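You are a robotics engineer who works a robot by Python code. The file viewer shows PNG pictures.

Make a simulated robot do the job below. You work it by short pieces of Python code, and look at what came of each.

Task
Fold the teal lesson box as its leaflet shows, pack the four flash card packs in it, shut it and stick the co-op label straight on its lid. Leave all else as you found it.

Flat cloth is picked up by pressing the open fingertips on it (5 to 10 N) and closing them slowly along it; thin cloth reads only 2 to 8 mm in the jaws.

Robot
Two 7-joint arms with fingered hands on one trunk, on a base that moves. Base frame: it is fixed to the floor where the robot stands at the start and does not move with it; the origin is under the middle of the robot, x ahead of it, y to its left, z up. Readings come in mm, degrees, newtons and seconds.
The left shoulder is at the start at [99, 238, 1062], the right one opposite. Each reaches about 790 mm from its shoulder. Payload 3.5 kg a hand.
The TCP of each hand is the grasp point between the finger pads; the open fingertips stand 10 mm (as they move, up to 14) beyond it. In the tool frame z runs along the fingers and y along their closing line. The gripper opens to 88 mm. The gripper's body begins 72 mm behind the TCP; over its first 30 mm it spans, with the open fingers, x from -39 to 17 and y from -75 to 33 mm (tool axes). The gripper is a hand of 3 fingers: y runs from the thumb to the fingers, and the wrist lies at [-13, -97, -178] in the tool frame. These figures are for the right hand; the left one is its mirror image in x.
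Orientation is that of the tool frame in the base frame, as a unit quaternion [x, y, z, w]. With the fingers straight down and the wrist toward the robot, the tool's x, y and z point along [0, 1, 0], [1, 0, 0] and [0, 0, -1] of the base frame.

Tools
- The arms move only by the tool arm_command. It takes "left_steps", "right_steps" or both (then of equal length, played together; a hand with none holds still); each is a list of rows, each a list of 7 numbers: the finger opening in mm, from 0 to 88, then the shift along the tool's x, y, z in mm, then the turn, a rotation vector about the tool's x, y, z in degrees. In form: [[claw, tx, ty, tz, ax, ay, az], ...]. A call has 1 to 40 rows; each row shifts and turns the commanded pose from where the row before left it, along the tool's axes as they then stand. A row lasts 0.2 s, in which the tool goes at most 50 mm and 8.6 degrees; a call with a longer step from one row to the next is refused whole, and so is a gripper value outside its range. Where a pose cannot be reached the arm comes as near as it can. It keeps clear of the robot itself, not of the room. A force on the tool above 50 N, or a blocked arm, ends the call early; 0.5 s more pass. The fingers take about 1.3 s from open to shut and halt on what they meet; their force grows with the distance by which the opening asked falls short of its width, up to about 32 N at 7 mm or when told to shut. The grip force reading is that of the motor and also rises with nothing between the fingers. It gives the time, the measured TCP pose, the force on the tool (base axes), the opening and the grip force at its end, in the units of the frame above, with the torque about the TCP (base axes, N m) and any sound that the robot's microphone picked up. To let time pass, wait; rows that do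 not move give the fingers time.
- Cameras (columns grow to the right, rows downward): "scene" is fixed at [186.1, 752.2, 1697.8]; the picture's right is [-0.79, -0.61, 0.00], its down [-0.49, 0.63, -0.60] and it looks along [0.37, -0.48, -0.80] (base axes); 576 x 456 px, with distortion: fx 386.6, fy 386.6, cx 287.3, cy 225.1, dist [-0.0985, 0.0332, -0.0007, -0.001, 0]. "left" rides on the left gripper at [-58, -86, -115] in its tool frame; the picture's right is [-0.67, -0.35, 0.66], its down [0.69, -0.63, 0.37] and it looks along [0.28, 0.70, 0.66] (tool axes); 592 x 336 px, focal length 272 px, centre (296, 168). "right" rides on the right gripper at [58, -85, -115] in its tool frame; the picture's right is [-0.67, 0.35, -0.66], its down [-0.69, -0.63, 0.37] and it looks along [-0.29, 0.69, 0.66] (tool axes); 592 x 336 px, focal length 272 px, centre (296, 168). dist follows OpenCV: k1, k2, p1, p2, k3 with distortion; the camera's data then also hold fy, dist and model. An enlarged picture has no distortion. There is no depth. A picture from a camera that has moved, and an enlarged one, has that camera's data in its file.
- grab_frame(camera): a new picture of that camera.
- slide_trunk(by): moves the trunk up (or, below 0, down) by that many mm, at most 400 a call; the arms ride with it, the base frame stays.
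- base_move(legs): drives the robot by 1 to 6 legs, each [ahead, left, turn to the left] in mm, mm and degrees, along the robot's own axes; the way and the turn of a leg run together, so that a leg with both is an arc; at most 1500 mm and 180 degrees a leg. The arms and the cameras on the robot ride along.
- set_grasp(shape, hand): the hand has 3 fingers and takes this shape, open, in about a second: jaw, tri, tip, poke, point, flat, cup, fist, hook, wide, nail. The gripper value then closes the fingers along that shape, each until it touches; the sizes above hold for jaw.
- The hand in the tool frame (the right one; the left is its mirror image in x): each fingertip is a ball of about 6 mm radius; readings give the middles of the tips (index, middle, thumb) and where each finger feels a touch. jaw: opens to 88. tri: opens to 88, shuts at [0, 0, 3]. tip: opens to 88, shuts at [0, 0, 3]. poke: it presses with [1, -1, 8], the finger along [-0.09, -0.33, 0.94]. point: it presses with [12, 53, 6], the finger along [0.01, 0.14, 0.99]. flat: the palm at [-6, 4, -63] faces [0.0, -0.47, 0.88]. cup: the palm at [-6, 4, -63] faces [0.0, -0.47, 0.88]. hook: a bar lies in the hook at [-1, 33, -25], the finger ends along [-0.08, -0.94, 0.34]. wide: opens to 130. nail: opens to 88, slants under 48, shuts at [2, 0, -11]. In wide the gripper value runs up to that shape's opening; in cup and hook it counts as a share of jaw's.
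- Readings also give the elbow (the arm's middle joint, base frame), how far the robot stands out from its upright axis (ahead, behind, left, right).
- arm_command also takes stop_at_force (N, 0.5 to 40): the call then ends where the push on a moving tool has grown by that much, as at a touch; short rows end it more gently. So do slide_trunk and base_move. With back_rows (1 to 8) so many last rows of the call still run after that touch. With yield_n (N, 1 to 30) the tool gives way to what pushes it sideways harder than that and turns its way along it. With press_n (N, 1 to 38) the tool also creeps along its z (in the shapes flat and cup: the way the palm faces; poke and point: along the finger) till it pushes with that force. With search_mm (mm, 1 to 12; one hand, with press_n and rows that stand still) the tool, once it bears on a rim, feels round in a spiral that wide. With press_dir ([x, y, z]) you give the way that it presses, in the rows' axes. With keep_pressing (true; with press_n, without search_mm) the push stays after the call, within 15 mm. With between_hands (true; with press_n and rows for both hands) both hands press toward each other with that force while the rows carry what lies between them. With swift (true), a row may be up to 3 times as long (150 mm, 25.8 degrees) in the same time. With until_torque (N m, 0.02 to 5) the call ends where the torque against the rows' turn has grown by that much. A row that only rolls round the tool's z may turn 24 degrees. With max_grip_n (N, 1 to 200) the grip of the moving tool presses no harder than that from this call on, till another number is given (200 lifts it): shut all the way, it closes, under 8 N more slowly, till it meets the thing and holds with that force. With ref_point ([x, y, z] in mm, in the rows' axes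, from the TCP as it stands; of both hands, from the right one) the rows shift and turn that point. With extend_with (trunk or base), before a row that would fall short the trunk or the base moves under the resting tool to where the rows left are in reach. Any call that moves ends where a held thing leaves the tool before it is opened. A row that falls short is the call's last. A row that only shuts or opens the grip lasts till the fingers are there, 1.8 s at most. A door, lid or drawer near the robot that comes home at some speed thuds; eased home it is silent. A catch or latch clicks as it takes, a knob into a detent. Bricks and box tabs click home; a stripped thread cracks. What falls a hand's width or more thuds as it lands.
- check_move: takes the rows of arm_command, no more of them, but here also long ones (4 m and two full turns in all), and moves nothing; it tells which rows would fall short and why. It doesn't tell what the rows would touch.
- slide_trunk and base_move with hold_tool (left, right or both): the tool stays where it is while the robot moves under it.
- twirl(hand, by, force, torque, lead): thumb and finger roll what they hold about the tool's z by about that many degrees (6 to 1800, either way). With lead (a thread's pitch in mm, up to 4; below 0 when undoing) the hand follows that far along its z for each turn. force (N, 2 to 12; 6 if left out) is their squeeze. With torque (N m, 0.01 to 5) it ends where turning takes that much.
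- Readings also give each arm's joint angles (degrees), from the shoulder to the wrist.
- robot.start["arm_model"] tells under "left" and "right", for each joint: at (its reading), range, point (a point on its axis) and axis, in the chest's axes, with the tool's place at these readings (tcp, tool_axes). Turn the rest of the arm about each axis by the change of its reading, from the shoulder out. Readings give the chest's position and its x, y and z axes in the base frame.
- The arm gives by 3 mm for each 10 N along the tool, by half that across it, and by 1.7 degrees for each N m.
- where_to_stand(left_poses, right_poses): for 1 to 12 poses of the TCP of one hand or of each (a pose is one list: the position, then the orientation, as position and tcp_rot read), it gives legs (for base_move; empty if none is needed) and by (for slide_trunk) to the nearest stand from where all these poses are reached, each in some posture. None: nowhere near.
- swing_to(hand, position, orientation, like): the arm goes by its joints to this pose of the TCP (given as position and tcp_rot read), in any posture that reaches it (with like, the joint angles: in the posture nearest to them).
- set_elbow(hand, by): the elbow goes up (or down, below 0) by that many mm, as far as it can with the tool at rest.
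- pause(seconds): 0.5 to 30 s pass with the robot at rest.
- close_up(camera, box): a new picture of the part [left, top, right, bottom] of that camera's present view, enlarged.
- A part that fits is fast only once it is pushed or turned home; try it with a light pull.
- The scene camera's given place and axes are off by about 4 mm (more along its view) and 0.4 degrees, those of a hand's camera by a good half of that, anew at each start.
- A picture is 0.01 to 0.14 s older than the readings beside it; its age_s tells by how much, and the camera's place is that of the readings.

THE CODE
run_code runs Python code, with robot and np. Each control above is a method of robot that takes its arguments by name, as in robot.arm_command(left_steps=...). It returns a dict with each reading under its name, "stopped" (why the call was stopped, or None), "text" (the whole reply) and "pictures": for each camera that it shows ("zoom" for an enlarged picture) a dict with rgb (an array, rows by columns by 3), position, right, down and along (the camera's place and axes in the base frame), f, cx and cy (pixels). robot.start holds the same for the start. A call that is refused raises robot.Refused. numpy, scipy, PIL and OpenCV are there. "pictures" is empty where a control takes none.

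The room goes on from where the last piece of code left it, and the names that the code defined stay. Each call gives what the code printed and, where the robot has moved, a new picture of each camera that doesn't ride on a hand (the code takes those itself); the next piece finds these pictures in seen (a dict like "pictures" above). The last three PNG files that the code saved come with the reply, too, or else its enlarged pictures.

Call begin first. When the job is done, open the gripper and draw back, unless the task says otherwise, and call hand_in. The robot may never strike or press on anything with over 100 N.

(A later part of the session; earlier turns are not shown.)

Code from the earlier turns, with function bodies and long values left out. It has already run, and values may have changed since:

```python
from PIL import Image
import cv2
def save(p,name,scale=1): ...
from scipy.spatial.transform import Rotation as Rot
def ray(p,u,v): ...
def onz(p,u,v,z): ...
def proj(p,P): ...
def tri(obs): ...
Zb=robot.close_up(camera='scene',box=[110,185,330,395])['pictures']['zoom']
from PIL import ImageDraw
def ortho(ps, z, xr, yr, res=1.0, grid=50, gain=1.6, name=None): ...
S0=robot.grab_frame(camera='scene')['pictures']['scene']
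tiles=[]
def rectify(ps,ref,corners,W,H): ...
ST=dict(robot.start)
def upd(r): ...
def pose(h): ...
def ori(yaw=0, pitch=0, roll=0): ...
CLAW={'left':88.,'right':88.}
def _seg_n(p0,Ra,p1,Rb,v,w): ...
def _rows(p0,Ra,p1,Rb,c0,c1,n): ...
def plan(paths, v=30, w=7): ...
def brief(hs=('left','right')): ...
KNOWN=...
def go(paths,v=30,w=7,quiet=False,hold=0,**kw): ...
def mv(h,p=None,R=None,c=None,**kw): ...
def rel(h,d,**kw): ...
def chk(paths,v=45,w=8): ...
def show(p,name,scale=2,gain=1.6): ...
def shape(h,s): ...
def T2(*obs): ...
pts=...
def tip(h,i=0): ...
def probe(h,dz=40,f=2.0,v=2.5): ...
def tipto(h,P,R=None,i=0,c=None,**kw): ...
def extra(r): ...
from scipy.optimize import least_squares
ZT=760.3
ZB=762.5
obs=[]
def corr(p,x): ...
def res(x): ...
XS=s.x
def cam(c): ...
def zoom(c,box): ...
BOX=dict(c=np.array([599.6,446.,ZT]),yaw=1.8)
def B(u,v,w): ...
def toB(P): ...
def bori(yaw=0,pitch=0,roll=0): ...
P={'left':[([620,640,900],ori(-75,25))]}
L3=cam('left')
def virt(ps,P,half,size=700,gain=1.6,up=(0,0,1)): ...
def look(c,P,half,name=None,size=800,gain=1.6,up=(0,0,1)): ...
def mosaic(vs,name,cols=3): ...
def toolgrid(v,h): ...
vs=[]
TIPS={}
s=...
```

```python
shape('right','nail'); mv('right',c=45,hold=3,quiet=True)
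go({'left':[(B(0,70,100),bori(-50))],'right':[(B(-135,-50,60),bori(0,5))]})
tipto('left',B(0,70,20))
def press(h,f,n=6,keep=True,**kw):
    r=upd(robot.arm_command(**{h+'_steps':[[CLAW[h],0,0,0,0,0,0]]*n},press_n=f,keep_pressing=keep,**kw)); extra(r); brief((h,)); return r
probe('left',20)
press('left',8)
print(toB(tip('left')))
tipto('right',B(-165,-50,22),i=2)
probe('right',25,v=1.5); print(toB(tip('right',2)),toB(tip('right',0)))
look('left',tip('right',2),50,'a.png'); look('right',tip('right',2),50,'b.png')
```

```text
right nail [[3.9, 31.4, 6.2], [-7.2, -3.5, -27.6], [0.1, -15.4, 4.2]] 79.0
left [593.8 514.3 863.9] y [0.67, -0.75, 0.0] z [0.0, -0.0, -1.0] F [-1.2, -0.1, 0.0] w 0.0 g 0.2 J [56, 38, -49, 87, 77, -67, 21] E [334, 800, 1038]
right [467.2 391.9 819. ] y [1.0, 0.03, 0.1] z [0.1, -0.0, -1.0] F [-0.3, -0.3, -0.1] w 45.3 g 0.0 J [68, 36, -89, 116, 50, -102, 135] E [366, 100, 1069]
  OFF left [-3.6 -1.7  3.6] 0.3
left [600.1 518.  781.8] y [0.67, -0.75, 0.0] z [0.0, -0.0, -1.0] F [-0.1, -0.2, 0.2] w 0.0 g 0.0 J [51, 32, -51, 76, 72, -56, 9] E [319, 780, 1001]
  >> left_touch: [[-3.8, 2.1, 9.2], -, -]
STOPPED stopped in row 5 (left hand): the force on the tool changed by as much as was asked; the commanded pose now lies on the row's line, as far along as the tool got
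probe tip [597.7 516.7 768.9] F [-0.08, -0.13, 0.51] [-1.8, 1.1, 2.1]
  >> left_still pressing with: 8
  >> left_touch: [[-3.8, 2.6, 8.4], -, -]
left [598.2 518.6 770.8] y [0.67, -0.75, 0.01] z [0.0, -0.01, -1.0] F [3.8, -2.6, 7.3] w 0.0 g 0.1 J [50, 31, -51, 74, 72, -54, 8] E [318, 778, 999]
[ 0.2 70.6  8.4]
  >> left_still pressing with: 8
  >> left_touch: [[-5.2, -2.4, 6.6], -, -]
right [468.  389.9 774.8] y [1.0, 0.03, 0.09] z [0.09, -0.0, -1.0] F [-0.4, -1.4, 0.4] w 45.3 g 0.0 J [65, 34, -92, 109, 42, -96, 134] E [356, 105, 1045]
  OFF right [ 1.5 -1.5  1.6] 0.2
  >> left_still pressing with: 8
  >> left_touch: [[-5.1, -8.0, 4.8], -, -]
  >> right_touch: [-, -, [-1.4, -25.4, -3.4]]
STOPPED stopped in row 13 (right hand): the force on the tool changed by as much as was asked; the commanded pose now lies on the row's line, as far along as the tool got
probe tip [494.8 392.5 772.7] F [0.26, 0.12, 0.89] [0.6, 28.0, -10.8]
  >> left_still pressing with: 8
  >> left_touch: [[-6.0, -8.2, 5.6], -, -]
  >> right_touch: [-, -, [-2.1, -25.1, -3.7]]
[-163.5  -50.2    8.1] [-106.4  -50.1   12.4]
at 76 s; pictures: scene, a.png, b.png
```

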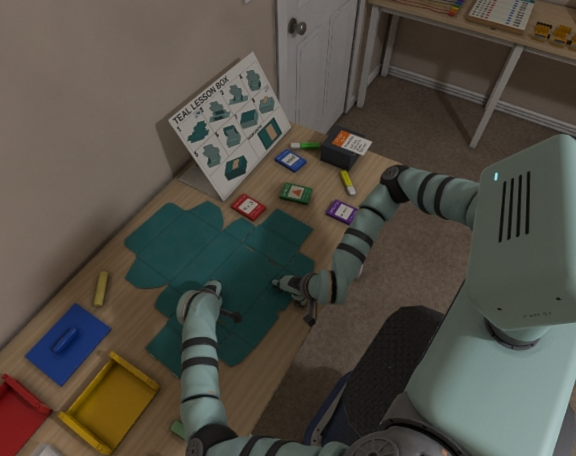

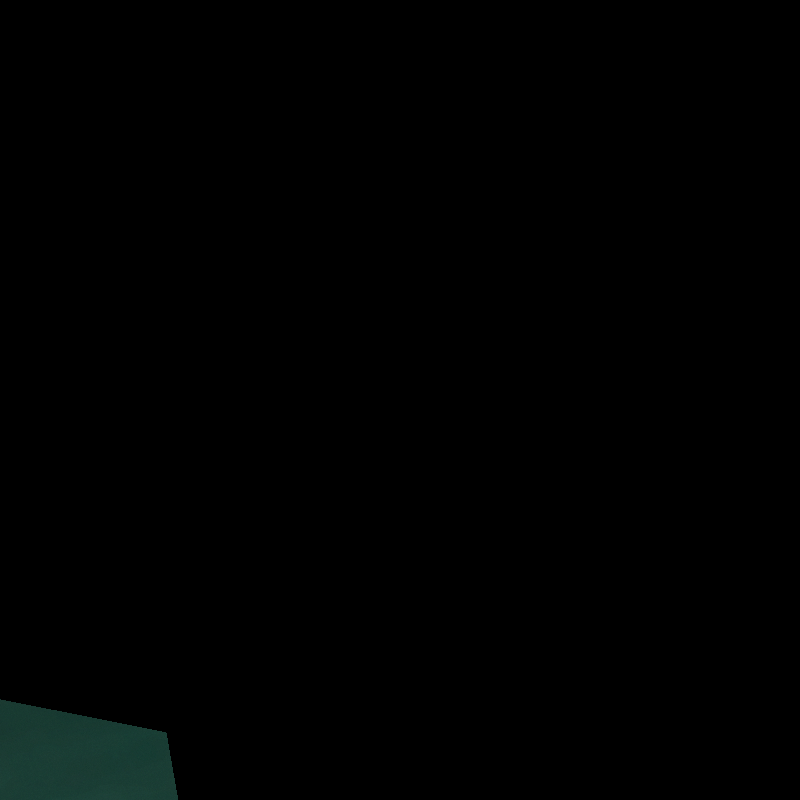

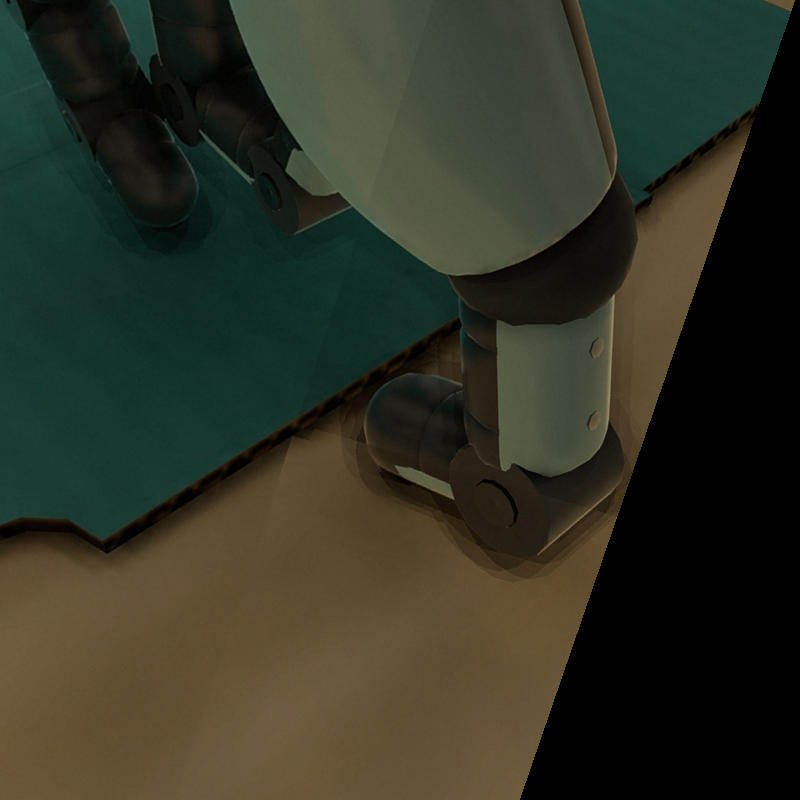

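```python
def st(h):
    print(h,'tcpB',toB(pose(h)[0]),'idx',toB(tip(h,0)),'thb',toB(tip(h,2)),'F',ST[h+'_force'],'tips',ST[h+'_fingertips'])
def down_dir(h): return [float(x) for x in pose(h)[1].inv().apply([0,0,-1])]
def bvec(u,v,w): return B(u,v,w)-B(0,0,0)
st('left')
r=rel('right',bvec(18,0,0),v=2,press_n=2,press_dir=down_dir('right')); st('right'); st('left')
look('right',tip('right',2),50,'b.png')
```

```text
left tcpB [ 2.3 74.6  6.8] idx [-4.4 78.9  8.7] thb [-3.2 73.5 41.8] F [-1.1, -1.3, 7.0] tips [[-2.4, -7.6, -1.9], [8.0, -3.0, -40.1], [-4.9, -2.5, -35.0]]
  >> left_still pressing with: 8
  >> left_touch: [[-6.1, -6.9, 6.5], -, -]
  >> right_touch: [-, -, [-0.9, -26.1, -6.0]]
right [484.  392.3 759. ] y [1.0, 0.03, 0.09] z [0.09, -0.0, -1.0] F [-7.0, -2.4, 5.1] w 47.3 g 0.0 J [64, 32, -92, 104, 40, -90, 131] E [357, 114, 1041]
right tcpB [-117.2  -50.    -1.3] idx [-90.3 -49.5  12. ] thb [-148.   -51.4    6.6] F [-7.0, -2.4, 5.1] tips [[0.6, 28.0, -10.8], [-6.8, -3.1, -39.8], [-1.5, -29.9, -10.6]]
left tcpB [ 0.6 75.3  7.8] idx [-6.6 79.5  9.1] thb [-5.  74.2 42.8] F [2.5, 0.5, 8.2] tips [[-2.8, -7.8, -1.4], [8.0, -3.0, -40.1], [-4.9, -2.5, -35.0]]
at 78 s; pictures: scene, b.png
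```

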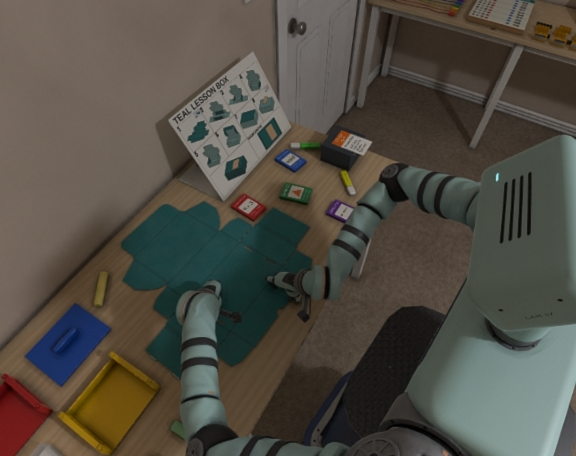

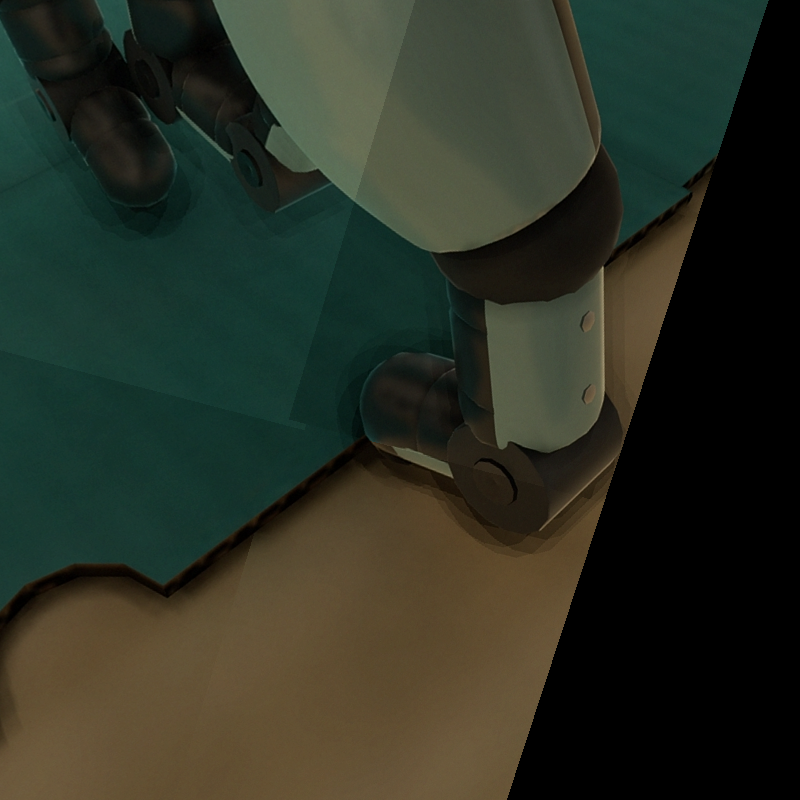

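```python
r=rel('right',bvec(2,0,8),v=1.5); st('right'); st('left')
look('right',tip('right',2),50,'b.png')
```

```text
>> left_still pressing with: 8
  >> left_touch: [[-6.3, -6.7, 5.5], -, -]
right [489.  392.5 766.1] y [1.0, 0.03, 0.09] z [0.09, -0.0, -1.0] F [0.2, -0.4, -0.1] w 44.9 g 0.1 J [65, 33, -92, 104, 41, -91, 130] E [360, 113, 1047]
  OFF right [ 3.   0.1 -0.9] 0.1
right tcpB [-112.2  -50.     5.8] idx [-85.3 -49.5  19. ] thb [-142.3  -50.    14.3] F [0.2, -0.4, -0.1] tips [[0.6, 28.0, -10.8], [-6.8, -3.1, -39.8], [-0.2, -29.2, -11.1]]
left tcpB [ 1.1 74.8  7.5] idx [-6.4 79.7 10.1] thb [-4.5 73.7 42.5] F [3.5, 1.0, 7.2] tips [[-2.6, -8.5, -2.7], [8.0, -3.0, -40.1], [-4.9, -2.5, -35.0]]
at 80 s; pictures: scene, b.png
```

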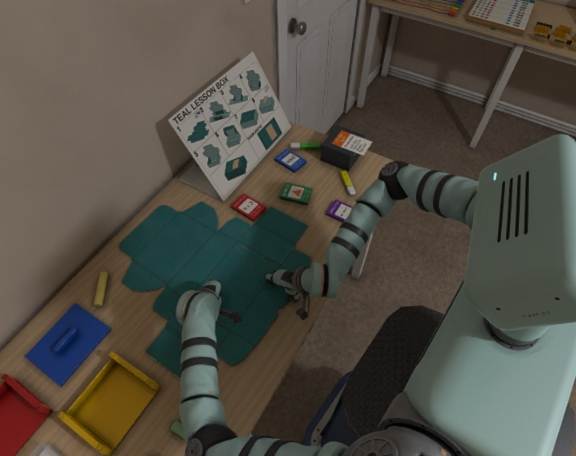

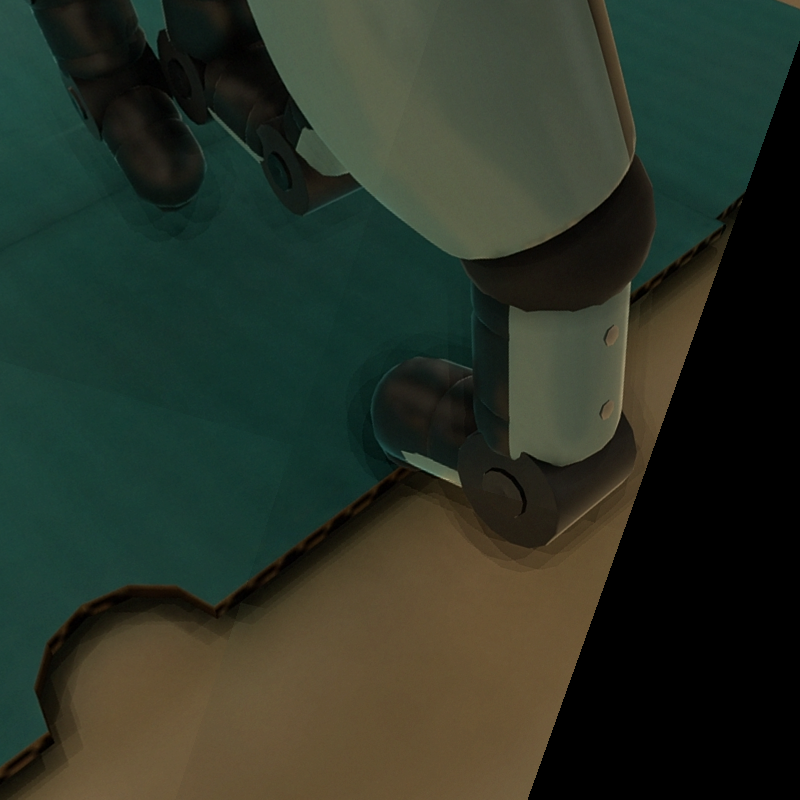

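```python
def px(u,v): return toB([990-v/2,750-u/2,ZB])[:2]
for k,q in dict(fcL=(386,936),fcR=(840,922),bcL=(377,639),bcR=(830,626),fwL=(391,1089),fwR=(843,1075),earFL=[(380,941),(256,946),(248,954),(252,1059),(303,1083),(389,1086)],earFR=[(846,926),(971,923),(979,932),(982,1034),(932,1063),(844,1072)],
  sideL=[(216,643),(225,944),(53,660),(62,934),(216,651),(225,937),(49,692),(51,745),(54,850),(56,902)],sideR=[(990,617),(1000,919),(1154,626),(1162,900),(1160,658),(1165,866)],
  earBL=[(376,634),(246,637),(238,630),(234,527),(284,499),(373,490)],earBR=[(832,619),(959,615),(968,606),(965,502),(912,477),(825,474)],bwTop=[(373,486),(824,472)],
  lid=[(378,196),(798,182),(387,481),(808,467)],dustL=[(378,209),(246,260),(249,364),(290,420),(340,464),(380,480)],dustR=[(799,195),(936,238),(940,338),(900,398),(852,450)],tuck=[(389,196),(386,90),(420,52),(745,42),(786,80),(789,182)],slots=[(386,679),(387,740),(391,836),(393,896),(824,665),(825,725),(829,822),(830,882)],spine=[(207,800),(220,800),(995,770),(1008,770),(376,790),(838,770)]).items():
    q=q if isinstance(q,list) else [q]; print(k,[np.round(px(*a),1).tolist() for a in q])
```

```text
fcL [[-74.1, 113.4]]
fcR [[-74.2, -113.7]]
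bcL [[74.5, 113.2]]
bcR [[73.9, -113.4]]
fwL [[-150.6, 113.3]]
fwR [[-150.7, -112.8]]
earFL [[-76.5, 116.5], [-77.0, 178.5], [-80.9, 182.6], [-133.4, 182.3], [-146.2, 157.2], [-149.1, 114.2]]
earFR [[-76.3, -116.7], [-76.8, -179.2], [-81.4, -183.0], [-132.4, -182.9], [-146.1, -157.5], [-149.2, -113.4]]
sideL [[75.0, 193.7], [-75.5, 194.0], [69.1, 275.5], [-68.0, 275.3], [71.0, 193.9], [-72.0, 193.9], [53.2, 278.0], [26.6, 277.8], [-25.9, 278.0], [-51.9, 277.8]]
sideR [[75.9, -193.5], [-75.2, -193.7], [68.8, -275.3], [-68.3, -275.0], [52.7, -277.8], [-51.3, -277.0]]
earBL [[77.0, 113.6], [77.5, 178.7], [81.2, 182.5], [132.7, 182.9], [145.9, 157.5], [149.0, 112.9]]
earBR [[77.3, -114.5], [77.3, -178.0], [81.7, -182.7], [133.7, -182.8], [147.1, -156.7], [149.9, -113.3]]
bwTop [[151.0, 112.8], [150.9, -112.8]]
lid [[295.9, 105.8], [296.3, -104.4], [153.3, 105.7], [153.7, -104.9]]
dustL [[289.4, 106.0], [266.0, 172.7], [213.9, 172.9], [185.3, 153.3], [162.5, 129.0], [153.9, 109.2]]
dustR [[289.8, -104.7], [266.1, -172.4], [216.1, -172.9], [186.7, -151.9], [161.5, -127.1]]
tuck [[295.7, 100.3], [348.7, 100.1], [367.2, 82.5], [367.1, -80.1], [347.4, -100.0], [296.4, -99.9]]
slots [[54.4, 109.3], [23.9, 109.8], [-24.2, 109.3], [-54.2, 109.3], [54.5, -109.8], [24.5, -109.3], [-24.1, -109.8], [-54.1, -109.4]]
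spine [[-3.3, 200.7], [-3.5, 194.2], [-0.7, -193.6], [-0.9, -200.1], [-1.0, 116.1], [1.8, -115.1]]
at 80 s; pictures: none, as the robot has not moved
```

```python
ANG=dict(F=0,Bk=0,eFL=0,eFR=0,eBL=0,eBR=0,lid=0,dL=0,dR=0,tuck=0,sL=0,sR=0,pL=0,pR=0,iL=0,iR=0)
WH=1.2
def _H(pt,ax,a):
    Rm=Rot.from_rotvec(np.array(ax,float)*np.radians(a)).as_matrix();T=np.eye(4);T[:3,:3]=Rm;pt=np.array([*pt,WH]);T[:3,3]=pt-Rm@pt;return T
def frames(A=None):
    A={**ANG,**(A or {})};T={'base':np.eye(4)}
    T['F']=_H((-74.2,0),(0,1,0),A['F']);T['Bk']=_H((74.2,0),(0,-1,0),A['Bk'])
    T['lid']=T['Bk']@_H((150.9,0),(0,-1,0),A['lid']);T['tuck']=T['lid']@_H((296.1,0),(0,-1,0),A['tuck'])
    for s,n in((1,'L'),(-1,'R')):
        T['eF'+n]=T['F']@_H((0,s*113.3),(s,0,0),A['eF'+n]);T['eB'+n]=T['Bk']@_H((0,s*113.3),(s,0,0),A['eB'+n])
        T['d'+n]=T['lid']@_H((0,s*105.3),(s,0,0),A['d'+n])
        T['s'+n]=_H((0,s*115.6),(s,0,0),A['s'+n]);T['p'+n]=T['s'+n]@_H((0,s*193.8),(s,0,0),A['p'+n]);T['i'+n]=T['p'+n]@_H((0,s*200.4),(s,0,0),A['i'+n])
    return T
POLY={'base':[(-74.2,-115.6),(74.2,-115.6),(74.2,115.6),(-74.2,115.6)],
'F':[(-74.2,-113.3),(-150.6,-113.3),(-150.6,-11),(-143,-7),(-141,0),(-143,7),(-150.6,11),(-150.6,113.3),(-74.2,113.3)],
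'Bk':[(74.2,-113.3),(150.9,-113.3),(150.9,113.3),(74.2,113.3)],
'lid':[(150.9,-105.3),(296.1,-105.3),(296.1,105.3),(150.9,105.3)],
'tuck':[(296.1,-100),(348,-100),(361.5,-94.5),(367.2,-81),(367.2,81),(361.5,94.5),(348,100),(296.1,100)]}
for s,n in((1,'L'),(-1,'R')):
    ear=[(76.8,113.3),(77,178.6),(81.3,182.8),(133.2,182.8),(146.3,157.3),(149.2,113.3)]
    POLY['eB'+n]=[(a,s*b) for a,b in ear];POLY['eF'+n]=[(-a,s*b) for a,b in ear]
    POLY['d'+n]=[(a,s*b) for a,b in [(289.6,105.3),(266,172.6),(215,172.8),(186,152.6),(162,128),(153.5,109),(153.5,105.3)]]
    POLY['s'+n]=[(a,s*b) for a,b in [(-75.3,115.6),(75.3,115.6),(75.3,193.8),(-75.3,193.8)]]
    POLY['p'+n]=[(a,s*b) for a,b in [(-71.4,193.8),(71.4,193.8),(71.2,200.4),(-71.2,200.4)]]
    POLY['i'+n]=[(a,s*b) for a,b in [(-71.2,200.4),(71.2,200.4),(68.5,275.3),(54,275.3),(52,277.9),(26.3,277.9),(24.3,275.3),(-24.3,275.3),(-26.3,277.9),(-52,277.9),(-54,275.3),(-68.5,275.3)]]
SLOTS=[[(a*24.2,s*107.3),(a*54.3,s*107.3),(a*54.3,s*111.7),(a*24.2,s*111.7)] for a in(1,-1) for s in (1,-1)]
def PB(panel,u,v,off=0,A=None):
    return (frames(A)[panel]@np.array([u,v,WH+off,1]))[:3]
def PW(panel,u,v,off=0,A=None): return B(*PB(panel,u,v,off,A))
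def overlay(p,A=None,name=None,scale=1,gain=1.0,col=(255,60,60,200)):
    im=Image.fromarray(np.clip(np.asarray(p['rgb'])*float(gain),0,255).astype(np.uint8))
    if scale!=1: im=im.resize((int(im.width*scale),int(im.height*scale)),Image.LANCZOS)
    d=ImageDraw.Draw(im,'RGBA');T=frames(A)
    for k,poly in list(POLY.items())+[('base',s) for s in SLOTS]:
        Q=np.array([B(*(T[k]@np.array([a,b,WH+1,1]))[:3]) for a,b in poly+poly[:1]])
        Q=np.concatenate([np.linspace(Q[i],Q[i+1],5) for i in range(len(Q)-1)])
        ok=((Q-np.array(p['position']))@np.array(p['along']))>15
        q=(proj(p,Q)+.5)*scale
        for i in range(len(q)-1):
            if ok[i] and ok[i+1]: d.line([tuple(q[i]),tuple(q[i+1])],fill=col)
    if name: im.save(name)
    return im
def scn(P=None,half=330,name='a.png',A=None,size=1000,ov=True):
    v=look('scene',B(40,0,40) if P is None else P,half,size=size)
    overlay(v,A,name) if ov else Image.fromarray(v['rgb']).save(name)
    return v
def fitbox(p,corrs,free=(),setit=True,fixpose=False):
    # corrs: (panel,u,v,px,py) or (pic,panel,u,v,px,py)
    c0=BOX['c'].copy();y0=BOX['yaw']
    def res(x):
        BOX['c']=c0+[x[0],x[1],0];BOX['yaw']=y0+x[2];A=dict(zip(free,x[3:]));e=[]
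        for c in corrs:
            q=p
            if isinstance(c[0],dict): q=c[0];c=c[1:]
            W=PW(c[0],c[1],c[2],1,A);D=np.linalg.norm(W-np.array(q['position']))
            e.append((proj(q,W)[0]-c[3:5])*D/q['f'])
        return np.concatenate(e+[x[:3]*(100 if fixpose else 0.001)])
    s=least_squares(res,np.array([0,0,0]+[ANG[k] for k in free],float));e=res(s.x)
    print('pose',BOX['c'],round(BOX['yaw'],2),dict(zip(free,np.round(s.x[3:],1))),'res',e[:-3])
    if setit: ANG.update(dict(zip(free,map(float,s.x[3:]))))
    else: BOX['c']=c0;BOX['yaw']=y0
go({'left':[(pose('left')[0]+[0,0,40],)],'right':[(pose('right')[0]+[-40,0,30],)]},v=10)
shape('left','jaw')
V=scn()
```

```text
left [597.6 520.9 805.7] y [0.67, -0.75, 0.01] z [0.01, -0.0, -1.0] F [-0.3, -0.6, 0.4] w 0.0 g 0.1 J [52, 34, -50, 80, 74, -59, 13] E [320, 787, 1008]
right [447.7 392.2 796.1] y [1.0, 0.03, 0.09] z [0.09, -0.0, -1.0] F [-0.3, -0.2, 0.6] w 44.9 g 0.1 J [64, 35, -90, 116, 46, -104, 136] E [356, 103, 1046]
left jaw [[-3.9, 46.1, 3.2], [8.9, 45.9, 3.7], [-1.3, -46.0, 1.6]] 78.6
at 83 s; pictures: scene, a.png
```

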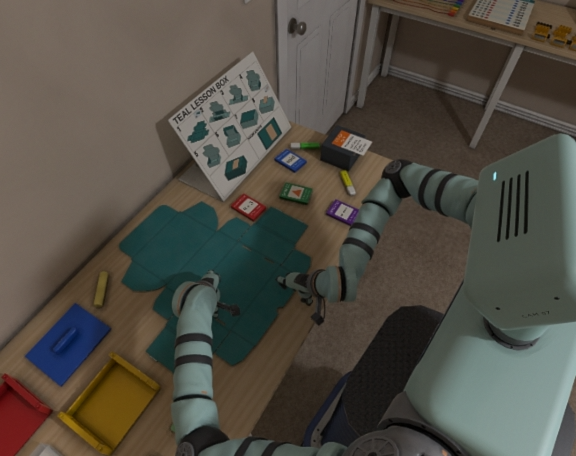

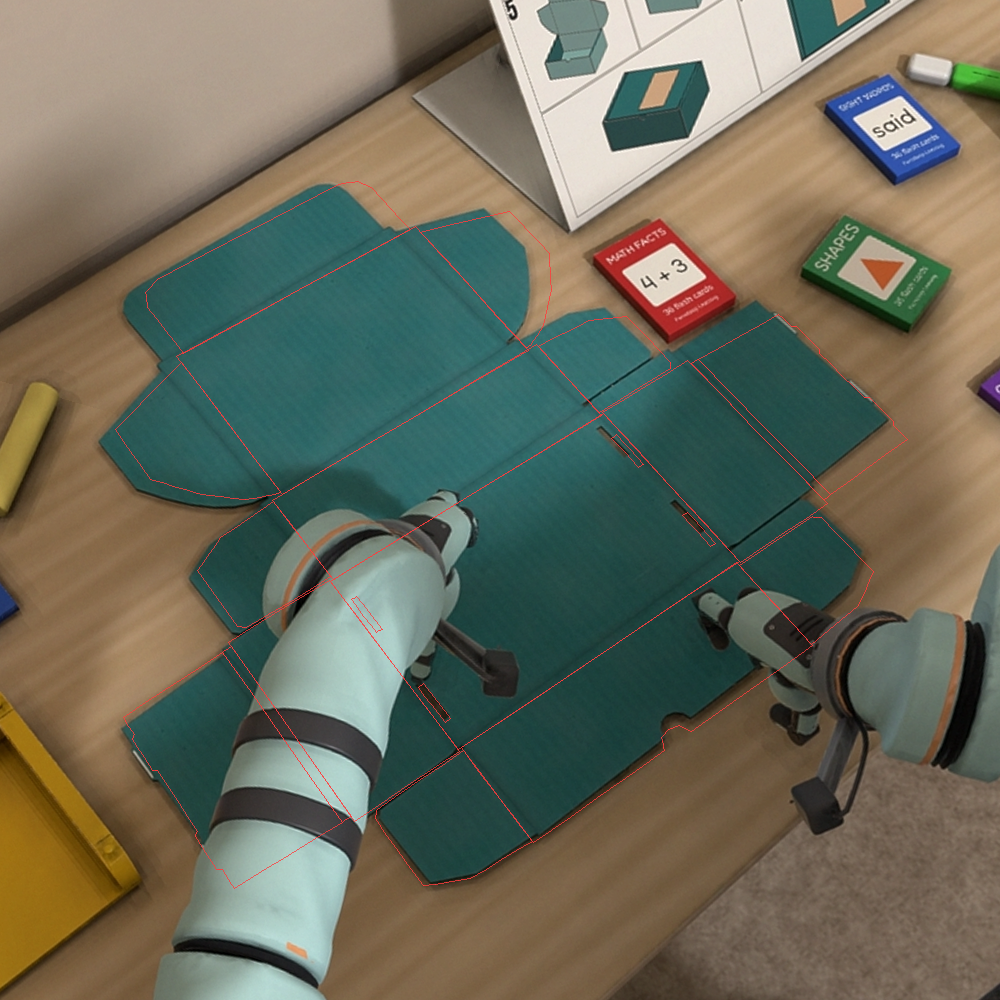

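```python
fitbox(V,[('dL',266,172.6,100,442),('dR',266,-172.6,484,209),('iR',68.5,-275.3,755,301),('iL',68.5,275.3,122,732),('eFL',-133.2,182.8,422,884),('eBL',133.2,182.8,190,578)])
go({'left':[(B(10,45,30),bori(-60))],'right':[(B(-140,-45,25),bori(0,9))]})
probe('left',30,f=3)
press('left',12,press_dir=down_dir('left')); st('left')
tipto('right',B(-163,-45,16),i=2)
probe('right',15,v=1.5); st('right')
```

```text
pose [605.4 449.2 760.3] 4.26 {} res [-1.5 -1.  -0.   0.3  1.1  0.9 -1.8 -1.9  3.9  0.6 -1.5  0.5]
left [611.3 495.7 788.8] y [0.57, -0.82, -0.01] z [-0.01, 0.0, -1.0] F [0.0, 0.8, 0.5] w 80.8 g 0.1 J [56, 28, -51, 67, 81, -58, -2] E [340, 753, 1011]
right [469.8 395.  785.8] y [0.98, 0.08, 0.16] z [0.16, 0.01, -0.99] F [1.0, 0.7, 0.1] w 44.9 g 0.0 J [64, 34, -92, 112, 38, -97, 133] E [355, 102, 1045]
STOPPED stopped in row 9 (left hand): the force on the tool changed by as much as was asked; the commanded pose now lies on the row's line, as far along as the tool got
probe tip [636.3 450.1 770.6] F [0.11, -0.17, 0.53] [-5.2, 49.6, 1.9]
  >> left_still pressing with: 12
  >> left_touch: [-, [8.2, 51.4, 9.6], -]
left [612.5 494.8 771.6] y [0.57, -0.82, 0.02] z [0.01, -0.02, -1.0] F [-1.7, 3.1, 14.0] w 86.1 g 0.0 J [54, 26, -51, 64, 81, -54, -8] E [333, 746, 1002]
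left tcpB [10.4 44.9 11.3] idx [30.9 -0.6 10.5] thb [-14.6  88.3  10. ] F [-1.7, 3.1, 14.0] tips [[-5.2, 49.6, 1.9], [9.8, 49.0, 4.2], [0.2, -50.1, 0.2]]
  >> left_still pressing with: 12
  >> left_touch: [-, [8.1, 52.5, 9.2], -]
right [477.9 394.4 768.4] y [0.98, 0.08, 0.16] z [0.16, 0.01, -0.99] F [-0.5, -0.3, 0.5] w 44.9 g 0.0 J [63, 33, -93, 107, 35, -92, 132] E [356, 109, 1037]
  >> left_still pressing with: 12
  >> left_touch: [-, [7.7, 53.0, 10.2], -]
  >> right_touch: [-, -, [-3.6, -25.9, -3.6]]
STOPPED stopped in row 8 (right hand): the force on the tool changed by as much as was asked; the commanded pose now lies on the row's line, as far along as the tool got
probe tip [503.3 397.5 775.5] F [0.11, 0.84, 0.68] [0.6, 28.0, -10.8]
  >> left_still pressing with: 12
  >> left_touch: [-, [7.4, 53.8, 9.0], [0.2, -50.7, 7.0]]
  >> right_touch: [-, -, [-2.9, -25.9, -3.9]]
right tcpB [-131.6  -44.7    0.1] idx [-105.7  -44.    15.2] thb [-162.2  -44.9    6.4] F [-1.0, -0.5, 1.0] tips [[0.6, 28.0, -10.8], [-6.8, -3.1, -39.8], [-0.2, -29.2, -11.1]]
at 94 s; pictures: scene
```

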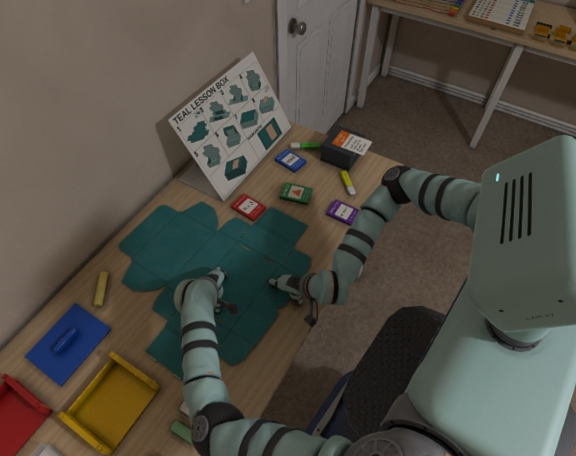

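```python
def touch(r,h):
    for ln in r['text'].split('\n'):
        if ln.startswith(h+'_touch'): return ln
def extra(r):
    for ln in r['text'].split('\n'):
        k=ln.split(':')[0]
        if 'joints allow a turn' in ln or 'the commanded pose now lies' in ln or 'still pressing' in ln or (QT and '_touch' in k): continue
        if not (':' in ln and any(s in k for s in KNOWN) and len(k)<32): print('  >>',ln)
QT=True
vs=[]
for i in range(4):
    r=rel('right',bvec(3.2,0,-0.1),v=1.6,hold=3,quiet=True)
    print(toB(tip('right',2)),ST['right_mean force'],touch(r,'right'))
    vs.append(virt(zoom('right',proj(cam('right'),tip('right',2))[0][[0,1,0,1]]+[-48,-40,48,25]),tip('right',2),22,size=500,gain=2.2))
mosaic(vs,'a.png',2)
```

```text
[-160.1  -44.7    6. ] [0.2, 0.3, 1.85] right_touch: [-, -, [-1.4, -27.3, -3.9]]
[-156.   -45.5    6.4] [-1.2, 0.16, 3.27] right_touch: [-, -, [-1.5, -27.0, -3.6]]
[-154.9  -45.8    6.1] [-1.07, -0.43, 2.64] right_touch: [-, -, [-2.2, -26.5, -5.0]]
[-152.6  -45.9    6.1] [-3.96, -0.56, 2.95] right_touch: [-, -, [-1.3, -25.9, -4.8]]
at 101 s; pictures: scene, a.png
```

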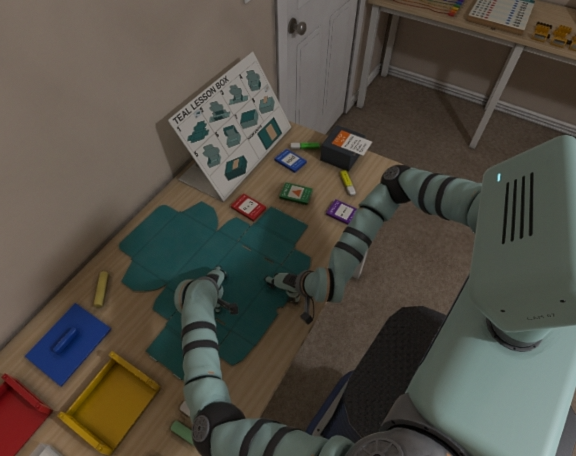

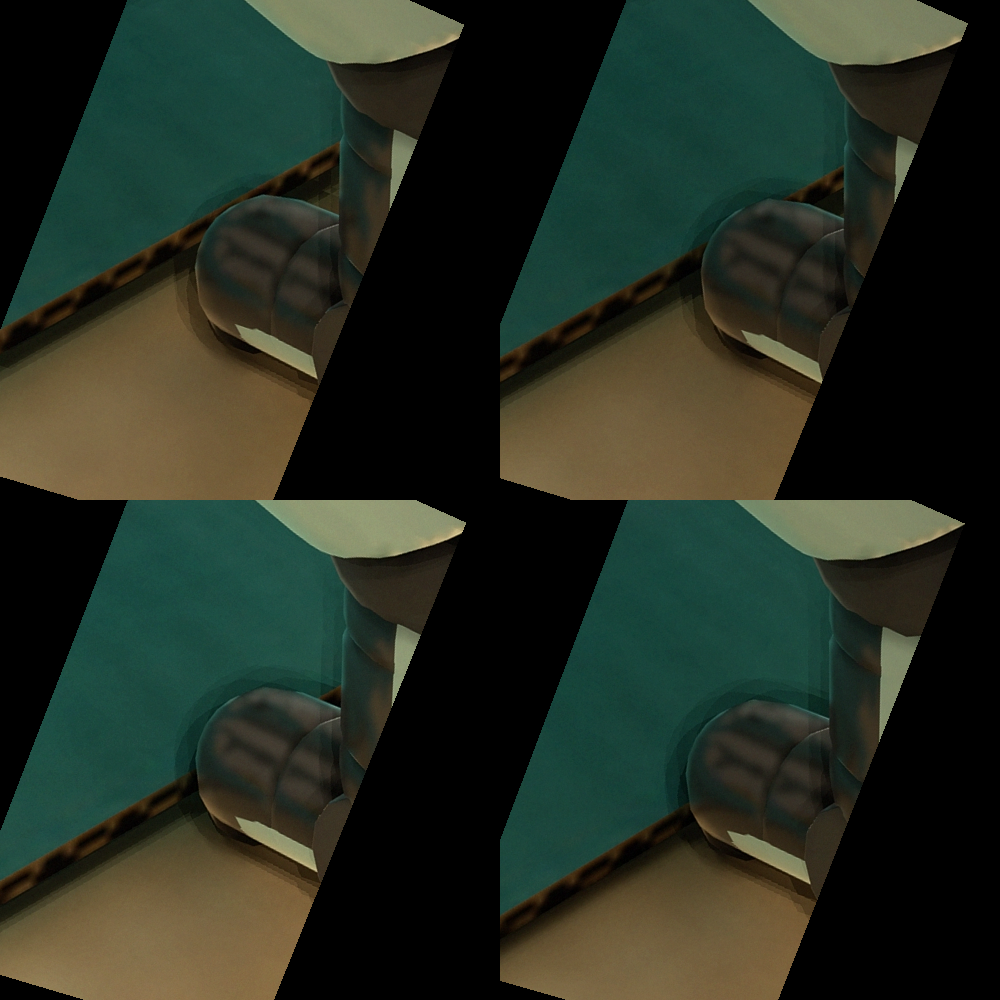

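```python
vs=[]
def thumbview(h='right',i=2,half=26):
    c=proj(cam(h),tip(h,i))[0]; b=np.clip(c[[0,1,0,1]]+[-50,-42,50,42],0,[592,336,592,336])
    return virt([cam(h),zoom(h,b)],tip(h,i),half,size=500,gain=2.2)
for d in [(1.5,0,0),(0.5,0,2.5),(0.5,0,3),(0.8,0,4)]:
    r=rel('right',bvec(*d),v=1.0,hold=3,quiet=True)
    print(toB(tip('right',2)),ST['right_mean force'],touch(r,'right'))
    vs.append(thumbview())
mosaic(vs,'a.png',2)
```

```text
[-150.   -46.     7.2] [-5.55, -1.6, 1.12] right_touch: [-, -, [-2.4, -24.9, -5.0]]
[-148.9  -45.     9.2] [-5.24, -1.04, -0.83] right_touch: [-, -, [-1.8, -26.1, -5.2]]
[-149.5  -45.8   12. ] [-6.07, -1.76, -0.67] right_touch: [-, -, [-1.7, -25.1, -4.2]]
[-147.2  -46.5   15.6] [-5.49, -1.0, -0.73] right_touch: [-, -, [-1.5, -26.0, -3.7]]
at 109 s; pictures: scene, a.png
```

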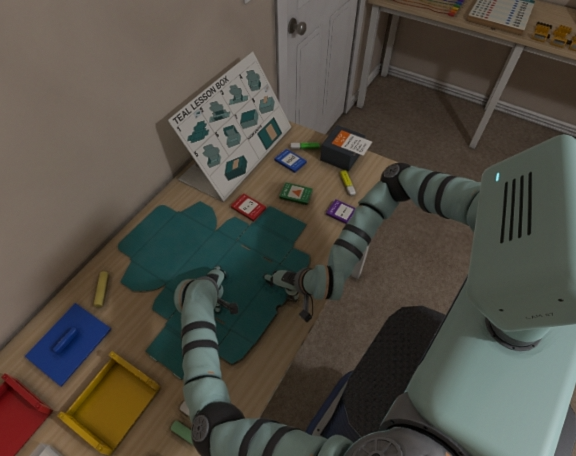

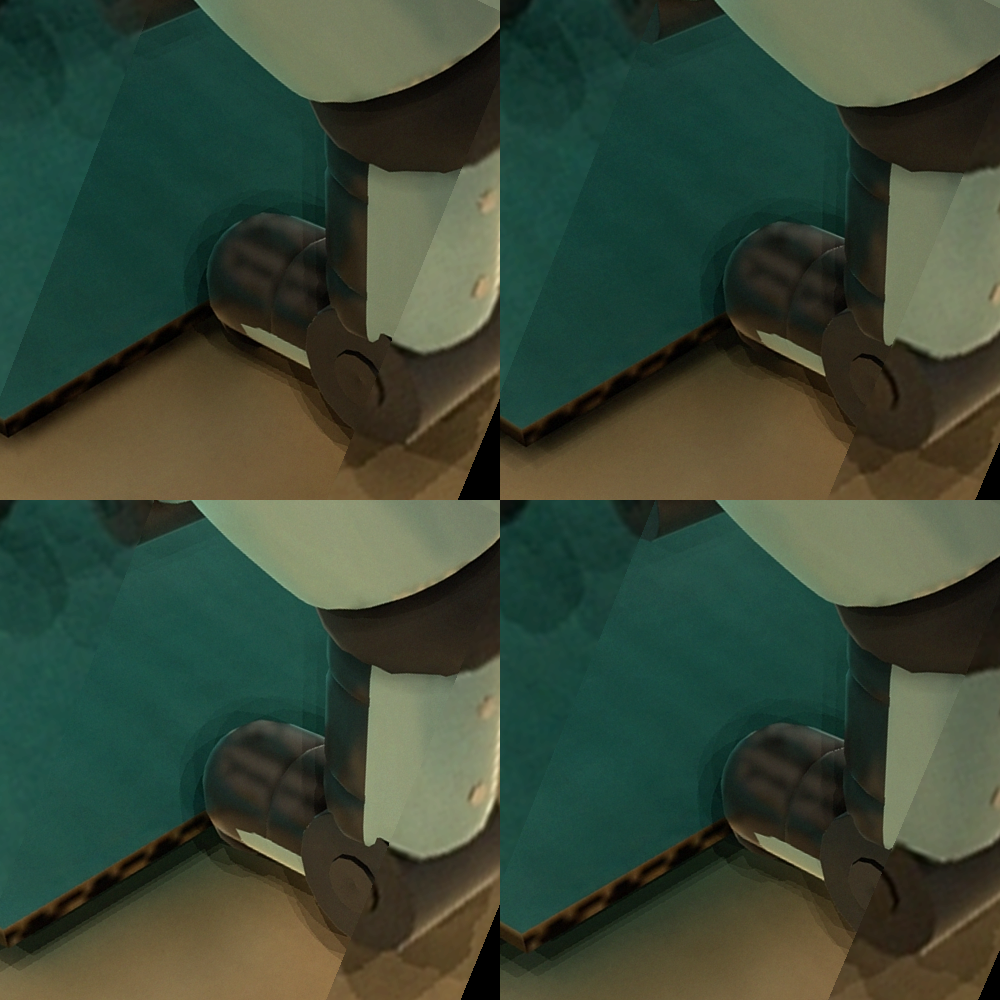

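```python
def arc(h,cp,hp,ax,deg,frac=0,step=4,dr=0):
    # waypoints turning world point cp (rides with tool) about the axis ax through hp
    p,R=pose(h);off=R.inv().apply(np.array(cp)-p);ax=np.array(ax,float)/np.linalg.norm(ax);n=max(1,int(np.ceil(abs(deg)/step)));W=[]
    d=np.array(cp)-hp;da=(d@ax)*ax;dp=d-da;r0=np.linalg.norm(dp)
    for i in range(1,n+1):
        a=np.radians(deg)*i/n;c=hp+da+Rot.from_rotvec(ax*a).apply(dp)*(1+dr*i/n/r0);Rn=Rot.from_rotvec(ax*a*frac)*R
        W.append((c-Rn.apply(off),Rn))
    return W
def tp(h,o): p,R=pose(h); return p+R.apply(o)
for d in (15,15,15):
    cp=tp('right',[-1.5,-26,-4.5])
    r=go({'right':arc('right',cp,B(-74.2,0,WH),bvec(0,1,0),d,frac=-0.0,step=2.5)},hold=3,quiet=True)
    q=toB(tp('right',[-1.5,-26,-4.5]));print(q,'ang',round(np.degrees(np.arctan2(q[2]-WH,-74.2-q[0])),1),'r',round(np.hypot(q[2]-WH,74.2+q[0]),1),ST['right_mean force'],touch(r,'right'))
look('right',tip('right',2),60,'b.png',gain=2)
```

```text
[-137.8  -46.4   26.6] ang 21.8 r 68.4 [0.2, 0.01, -0.08] None
[-128.1  -47.8   42.5] ang 37.4 r 67.9 [-0.13, -0.06, -0.02] None
[-117.3  -47.2   56. ] ang 51.8 r 69.7 [0.1, -0.06, -0.05] None
at 115 s; pictures: scene, b.png
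```

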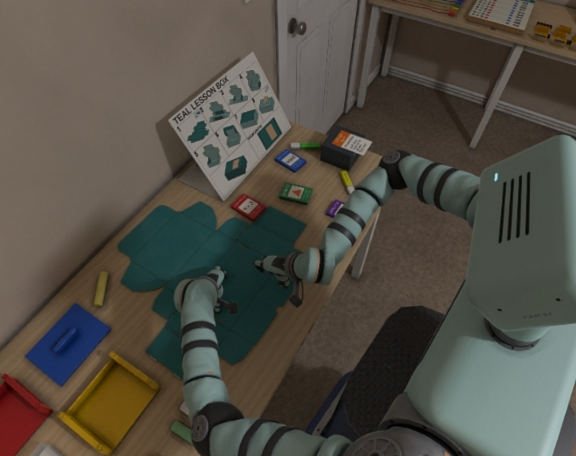

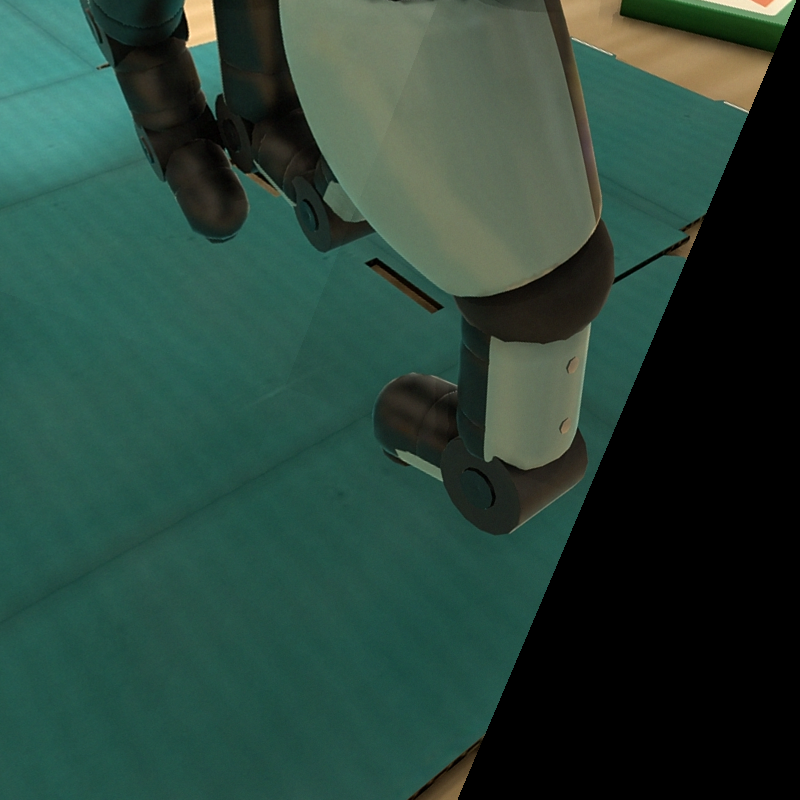

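```python
mv('right',B(-140,-45,40),bori(0,9))
st('left')
V=scn()
Rr=cam('right'); overlay(Rr,name='b.png',scale=2,gain=1.6)
```

```text
right [469.6 394.3 799.3] y [0.98, 0.08, 0.16] z [0.16, 0.01, -0.99] F [0.0, 0.3, 0.0] w 44.7 g 0.0 J [64, 35, -90, 113, 39, -98, 132] E [352, 96, 1046]
left tcpB [11.7 43.5 11.4] idx [33.  -2.2  9.6] thb [-15.   86.1   9. ] F [0.5, 1.0, 13.0] tips [[-4.7, 50.2, 2.8], [8.6, 50.0, 4.1], [-1.6, -50.3, 1.4]]
at 118 s; pictures: scene, a.png, b.png
```

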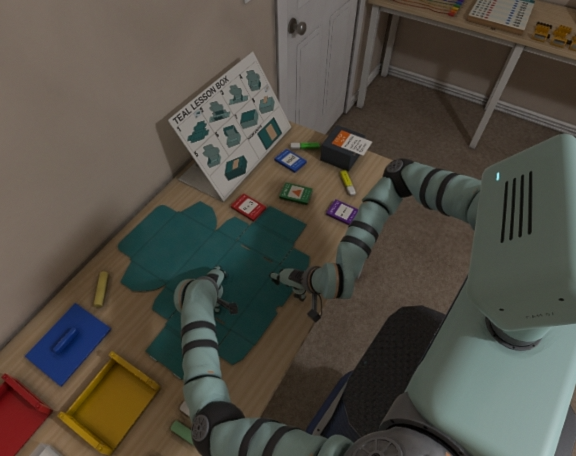

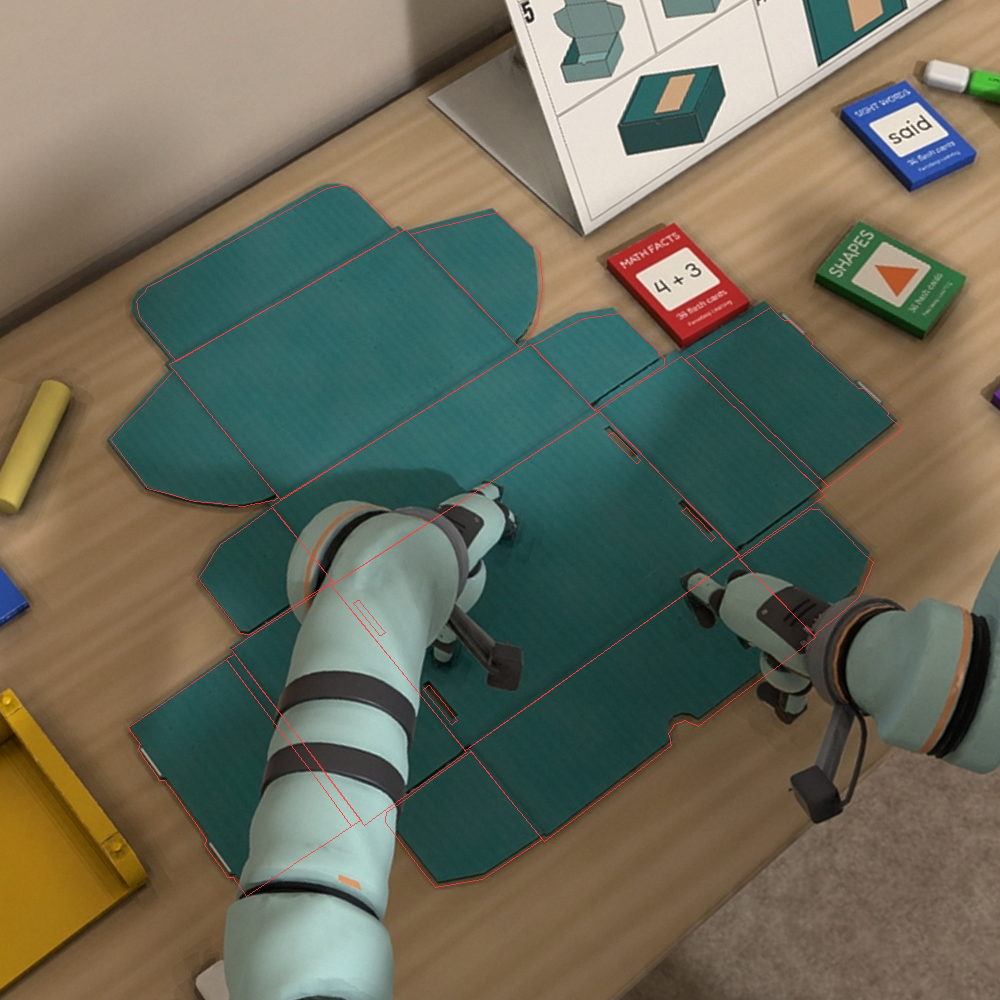

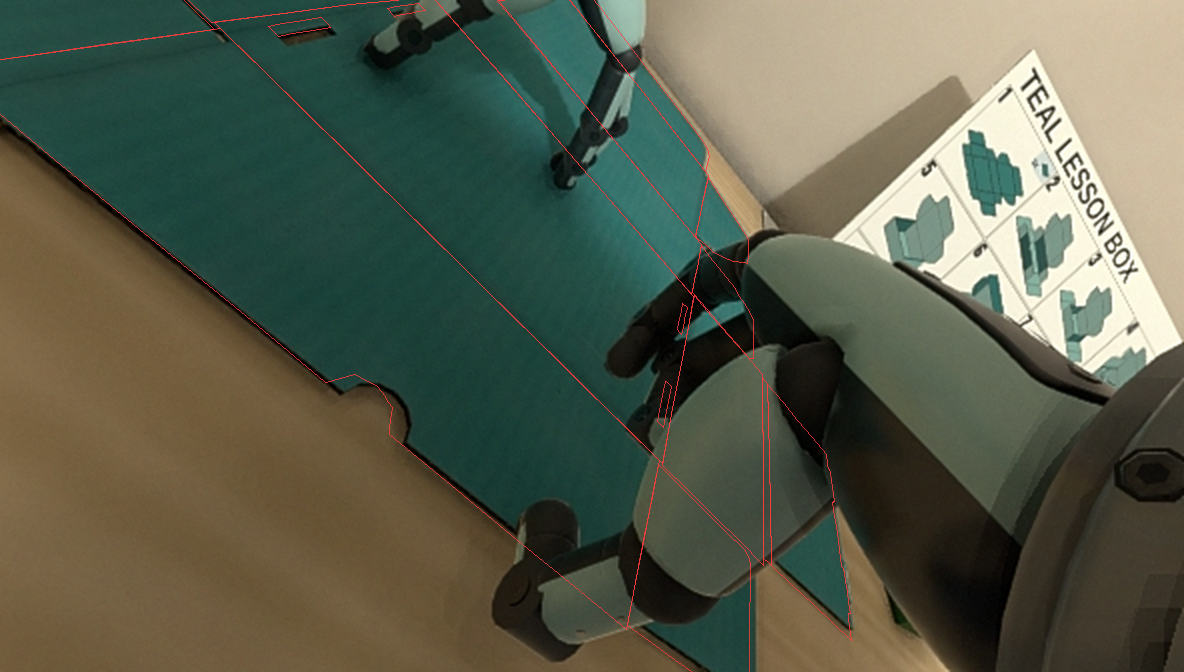

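```python
def fB(h): return Rot.from_euler('z',-BOX['yaw'],degrees=True).apply(ST.get(h+'_mean force',ST[h+'_force']))
BOX['yaw']=4.6; BOX['c']=BOX['c']+[1,0,0]
tipto('right',B(-161,-45,16),bori(0,10),i=2,quiet=True)
probe('right',15,v=1.5); st('right')
for i in range(8):
    r=rel('right',bvec(2.5,0,0),v=1.3,hold=2,quiet=True)
    F=fB('right');print(toB(tip('right',2)),F,touch(r,'right'))
    if F[0]<-4: break
vs=[thumbview()]
for d in (3,3,4,5,5):
    cp=tp('right',[-1.5,-26,-4.5])
    r=go({'right':arc('right',cp,B(-72,0,WH),bvec(0,1,0),d,frac=1.0,step=1.0)},hold=2,quiet=True)
    q=toB(tp('right',[-1.5,-26,-4.5]));print(q,'ang',round(np.degrees(np.arctan2(q[2]-WH,-74.2-q[0])),1),'r',round(np.hypot(q[2]-WH,74.2+q[0]),1),fB('right'),touch(r,'right'))
    vs.append(thumbview())
    if np.linalg.norm(fB('right'))<1.0: break
mosaic(vs,'a.png',3)
```

```text
STOPPED stopped in row 9 (right hand): the force on the tool changed by as much as was asked; the commanded pose now lies on the row's line, as far along as the tool got
probe tip [505.3 397.1 775.7] F [0.47, 0.21, 0.91] [0.6, 28.0, -10.8]
right tcpB [-130.8  -44.3    0.1] idx [-105.   -43.8   15.4] thb [-161.7  -44.1    6.1] F [1.0, -0.9, 1.5] tips [[0.6, 28.0, -10.8], [-6.8, -3.1, -39.8], [0.0, -29.5, -11.1]]
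[-158.9  -44.7    5.9] [0.3 0.1 0.3] right_touch: [-, -, [-3.6, -26.2, -3.2]]
[-157.7  -43.4    5.9] [-1.   0.1  2.9] right_touch: [-, -, [-1.7, -26.8, -4.5]]
[-153.6  -44.3    6.4] [ 0.3  0.2 -0.4] right_touch: [-, -, [-3.4, -25.8, -4.0]]
[-150.6  -44.4    6. ] [ 0.1  0.1 -0.3] None
[-150.1  -44.7    7.1] [-2.1  0.2  1.2] right_touch: [-, -, [0.0, -26.0, -6.0]]
  OFF right [-2.2  1.4  0.8] 0.4
[-149.7  -43.2    7.8] [-7.  -1.   2.5] right_touch: [-, -, [-1.0, -26.5, -4.9]]
[-145.1  -45.9    4. ] ang 2.2 r 71.0 [-5.2 -0.5 -0.6] right_touch: [-, -, [-1.8, -25.5, -5.0]]
[-143.8  -45.2    7.7] ang 5.4 r 69.9 [-5.  -0.4 -0.8] right_touch: [-, -, [-2.2, -24.6, -4.9]]
  OFF right [ 1.3 -2.2 -0.3] 0.4
[-142.   -47.6   12.3] ang 9.3 r 68.7 [-0.2  0.1 -0.2] None
at 133 s; pictures: scene, a.png
```

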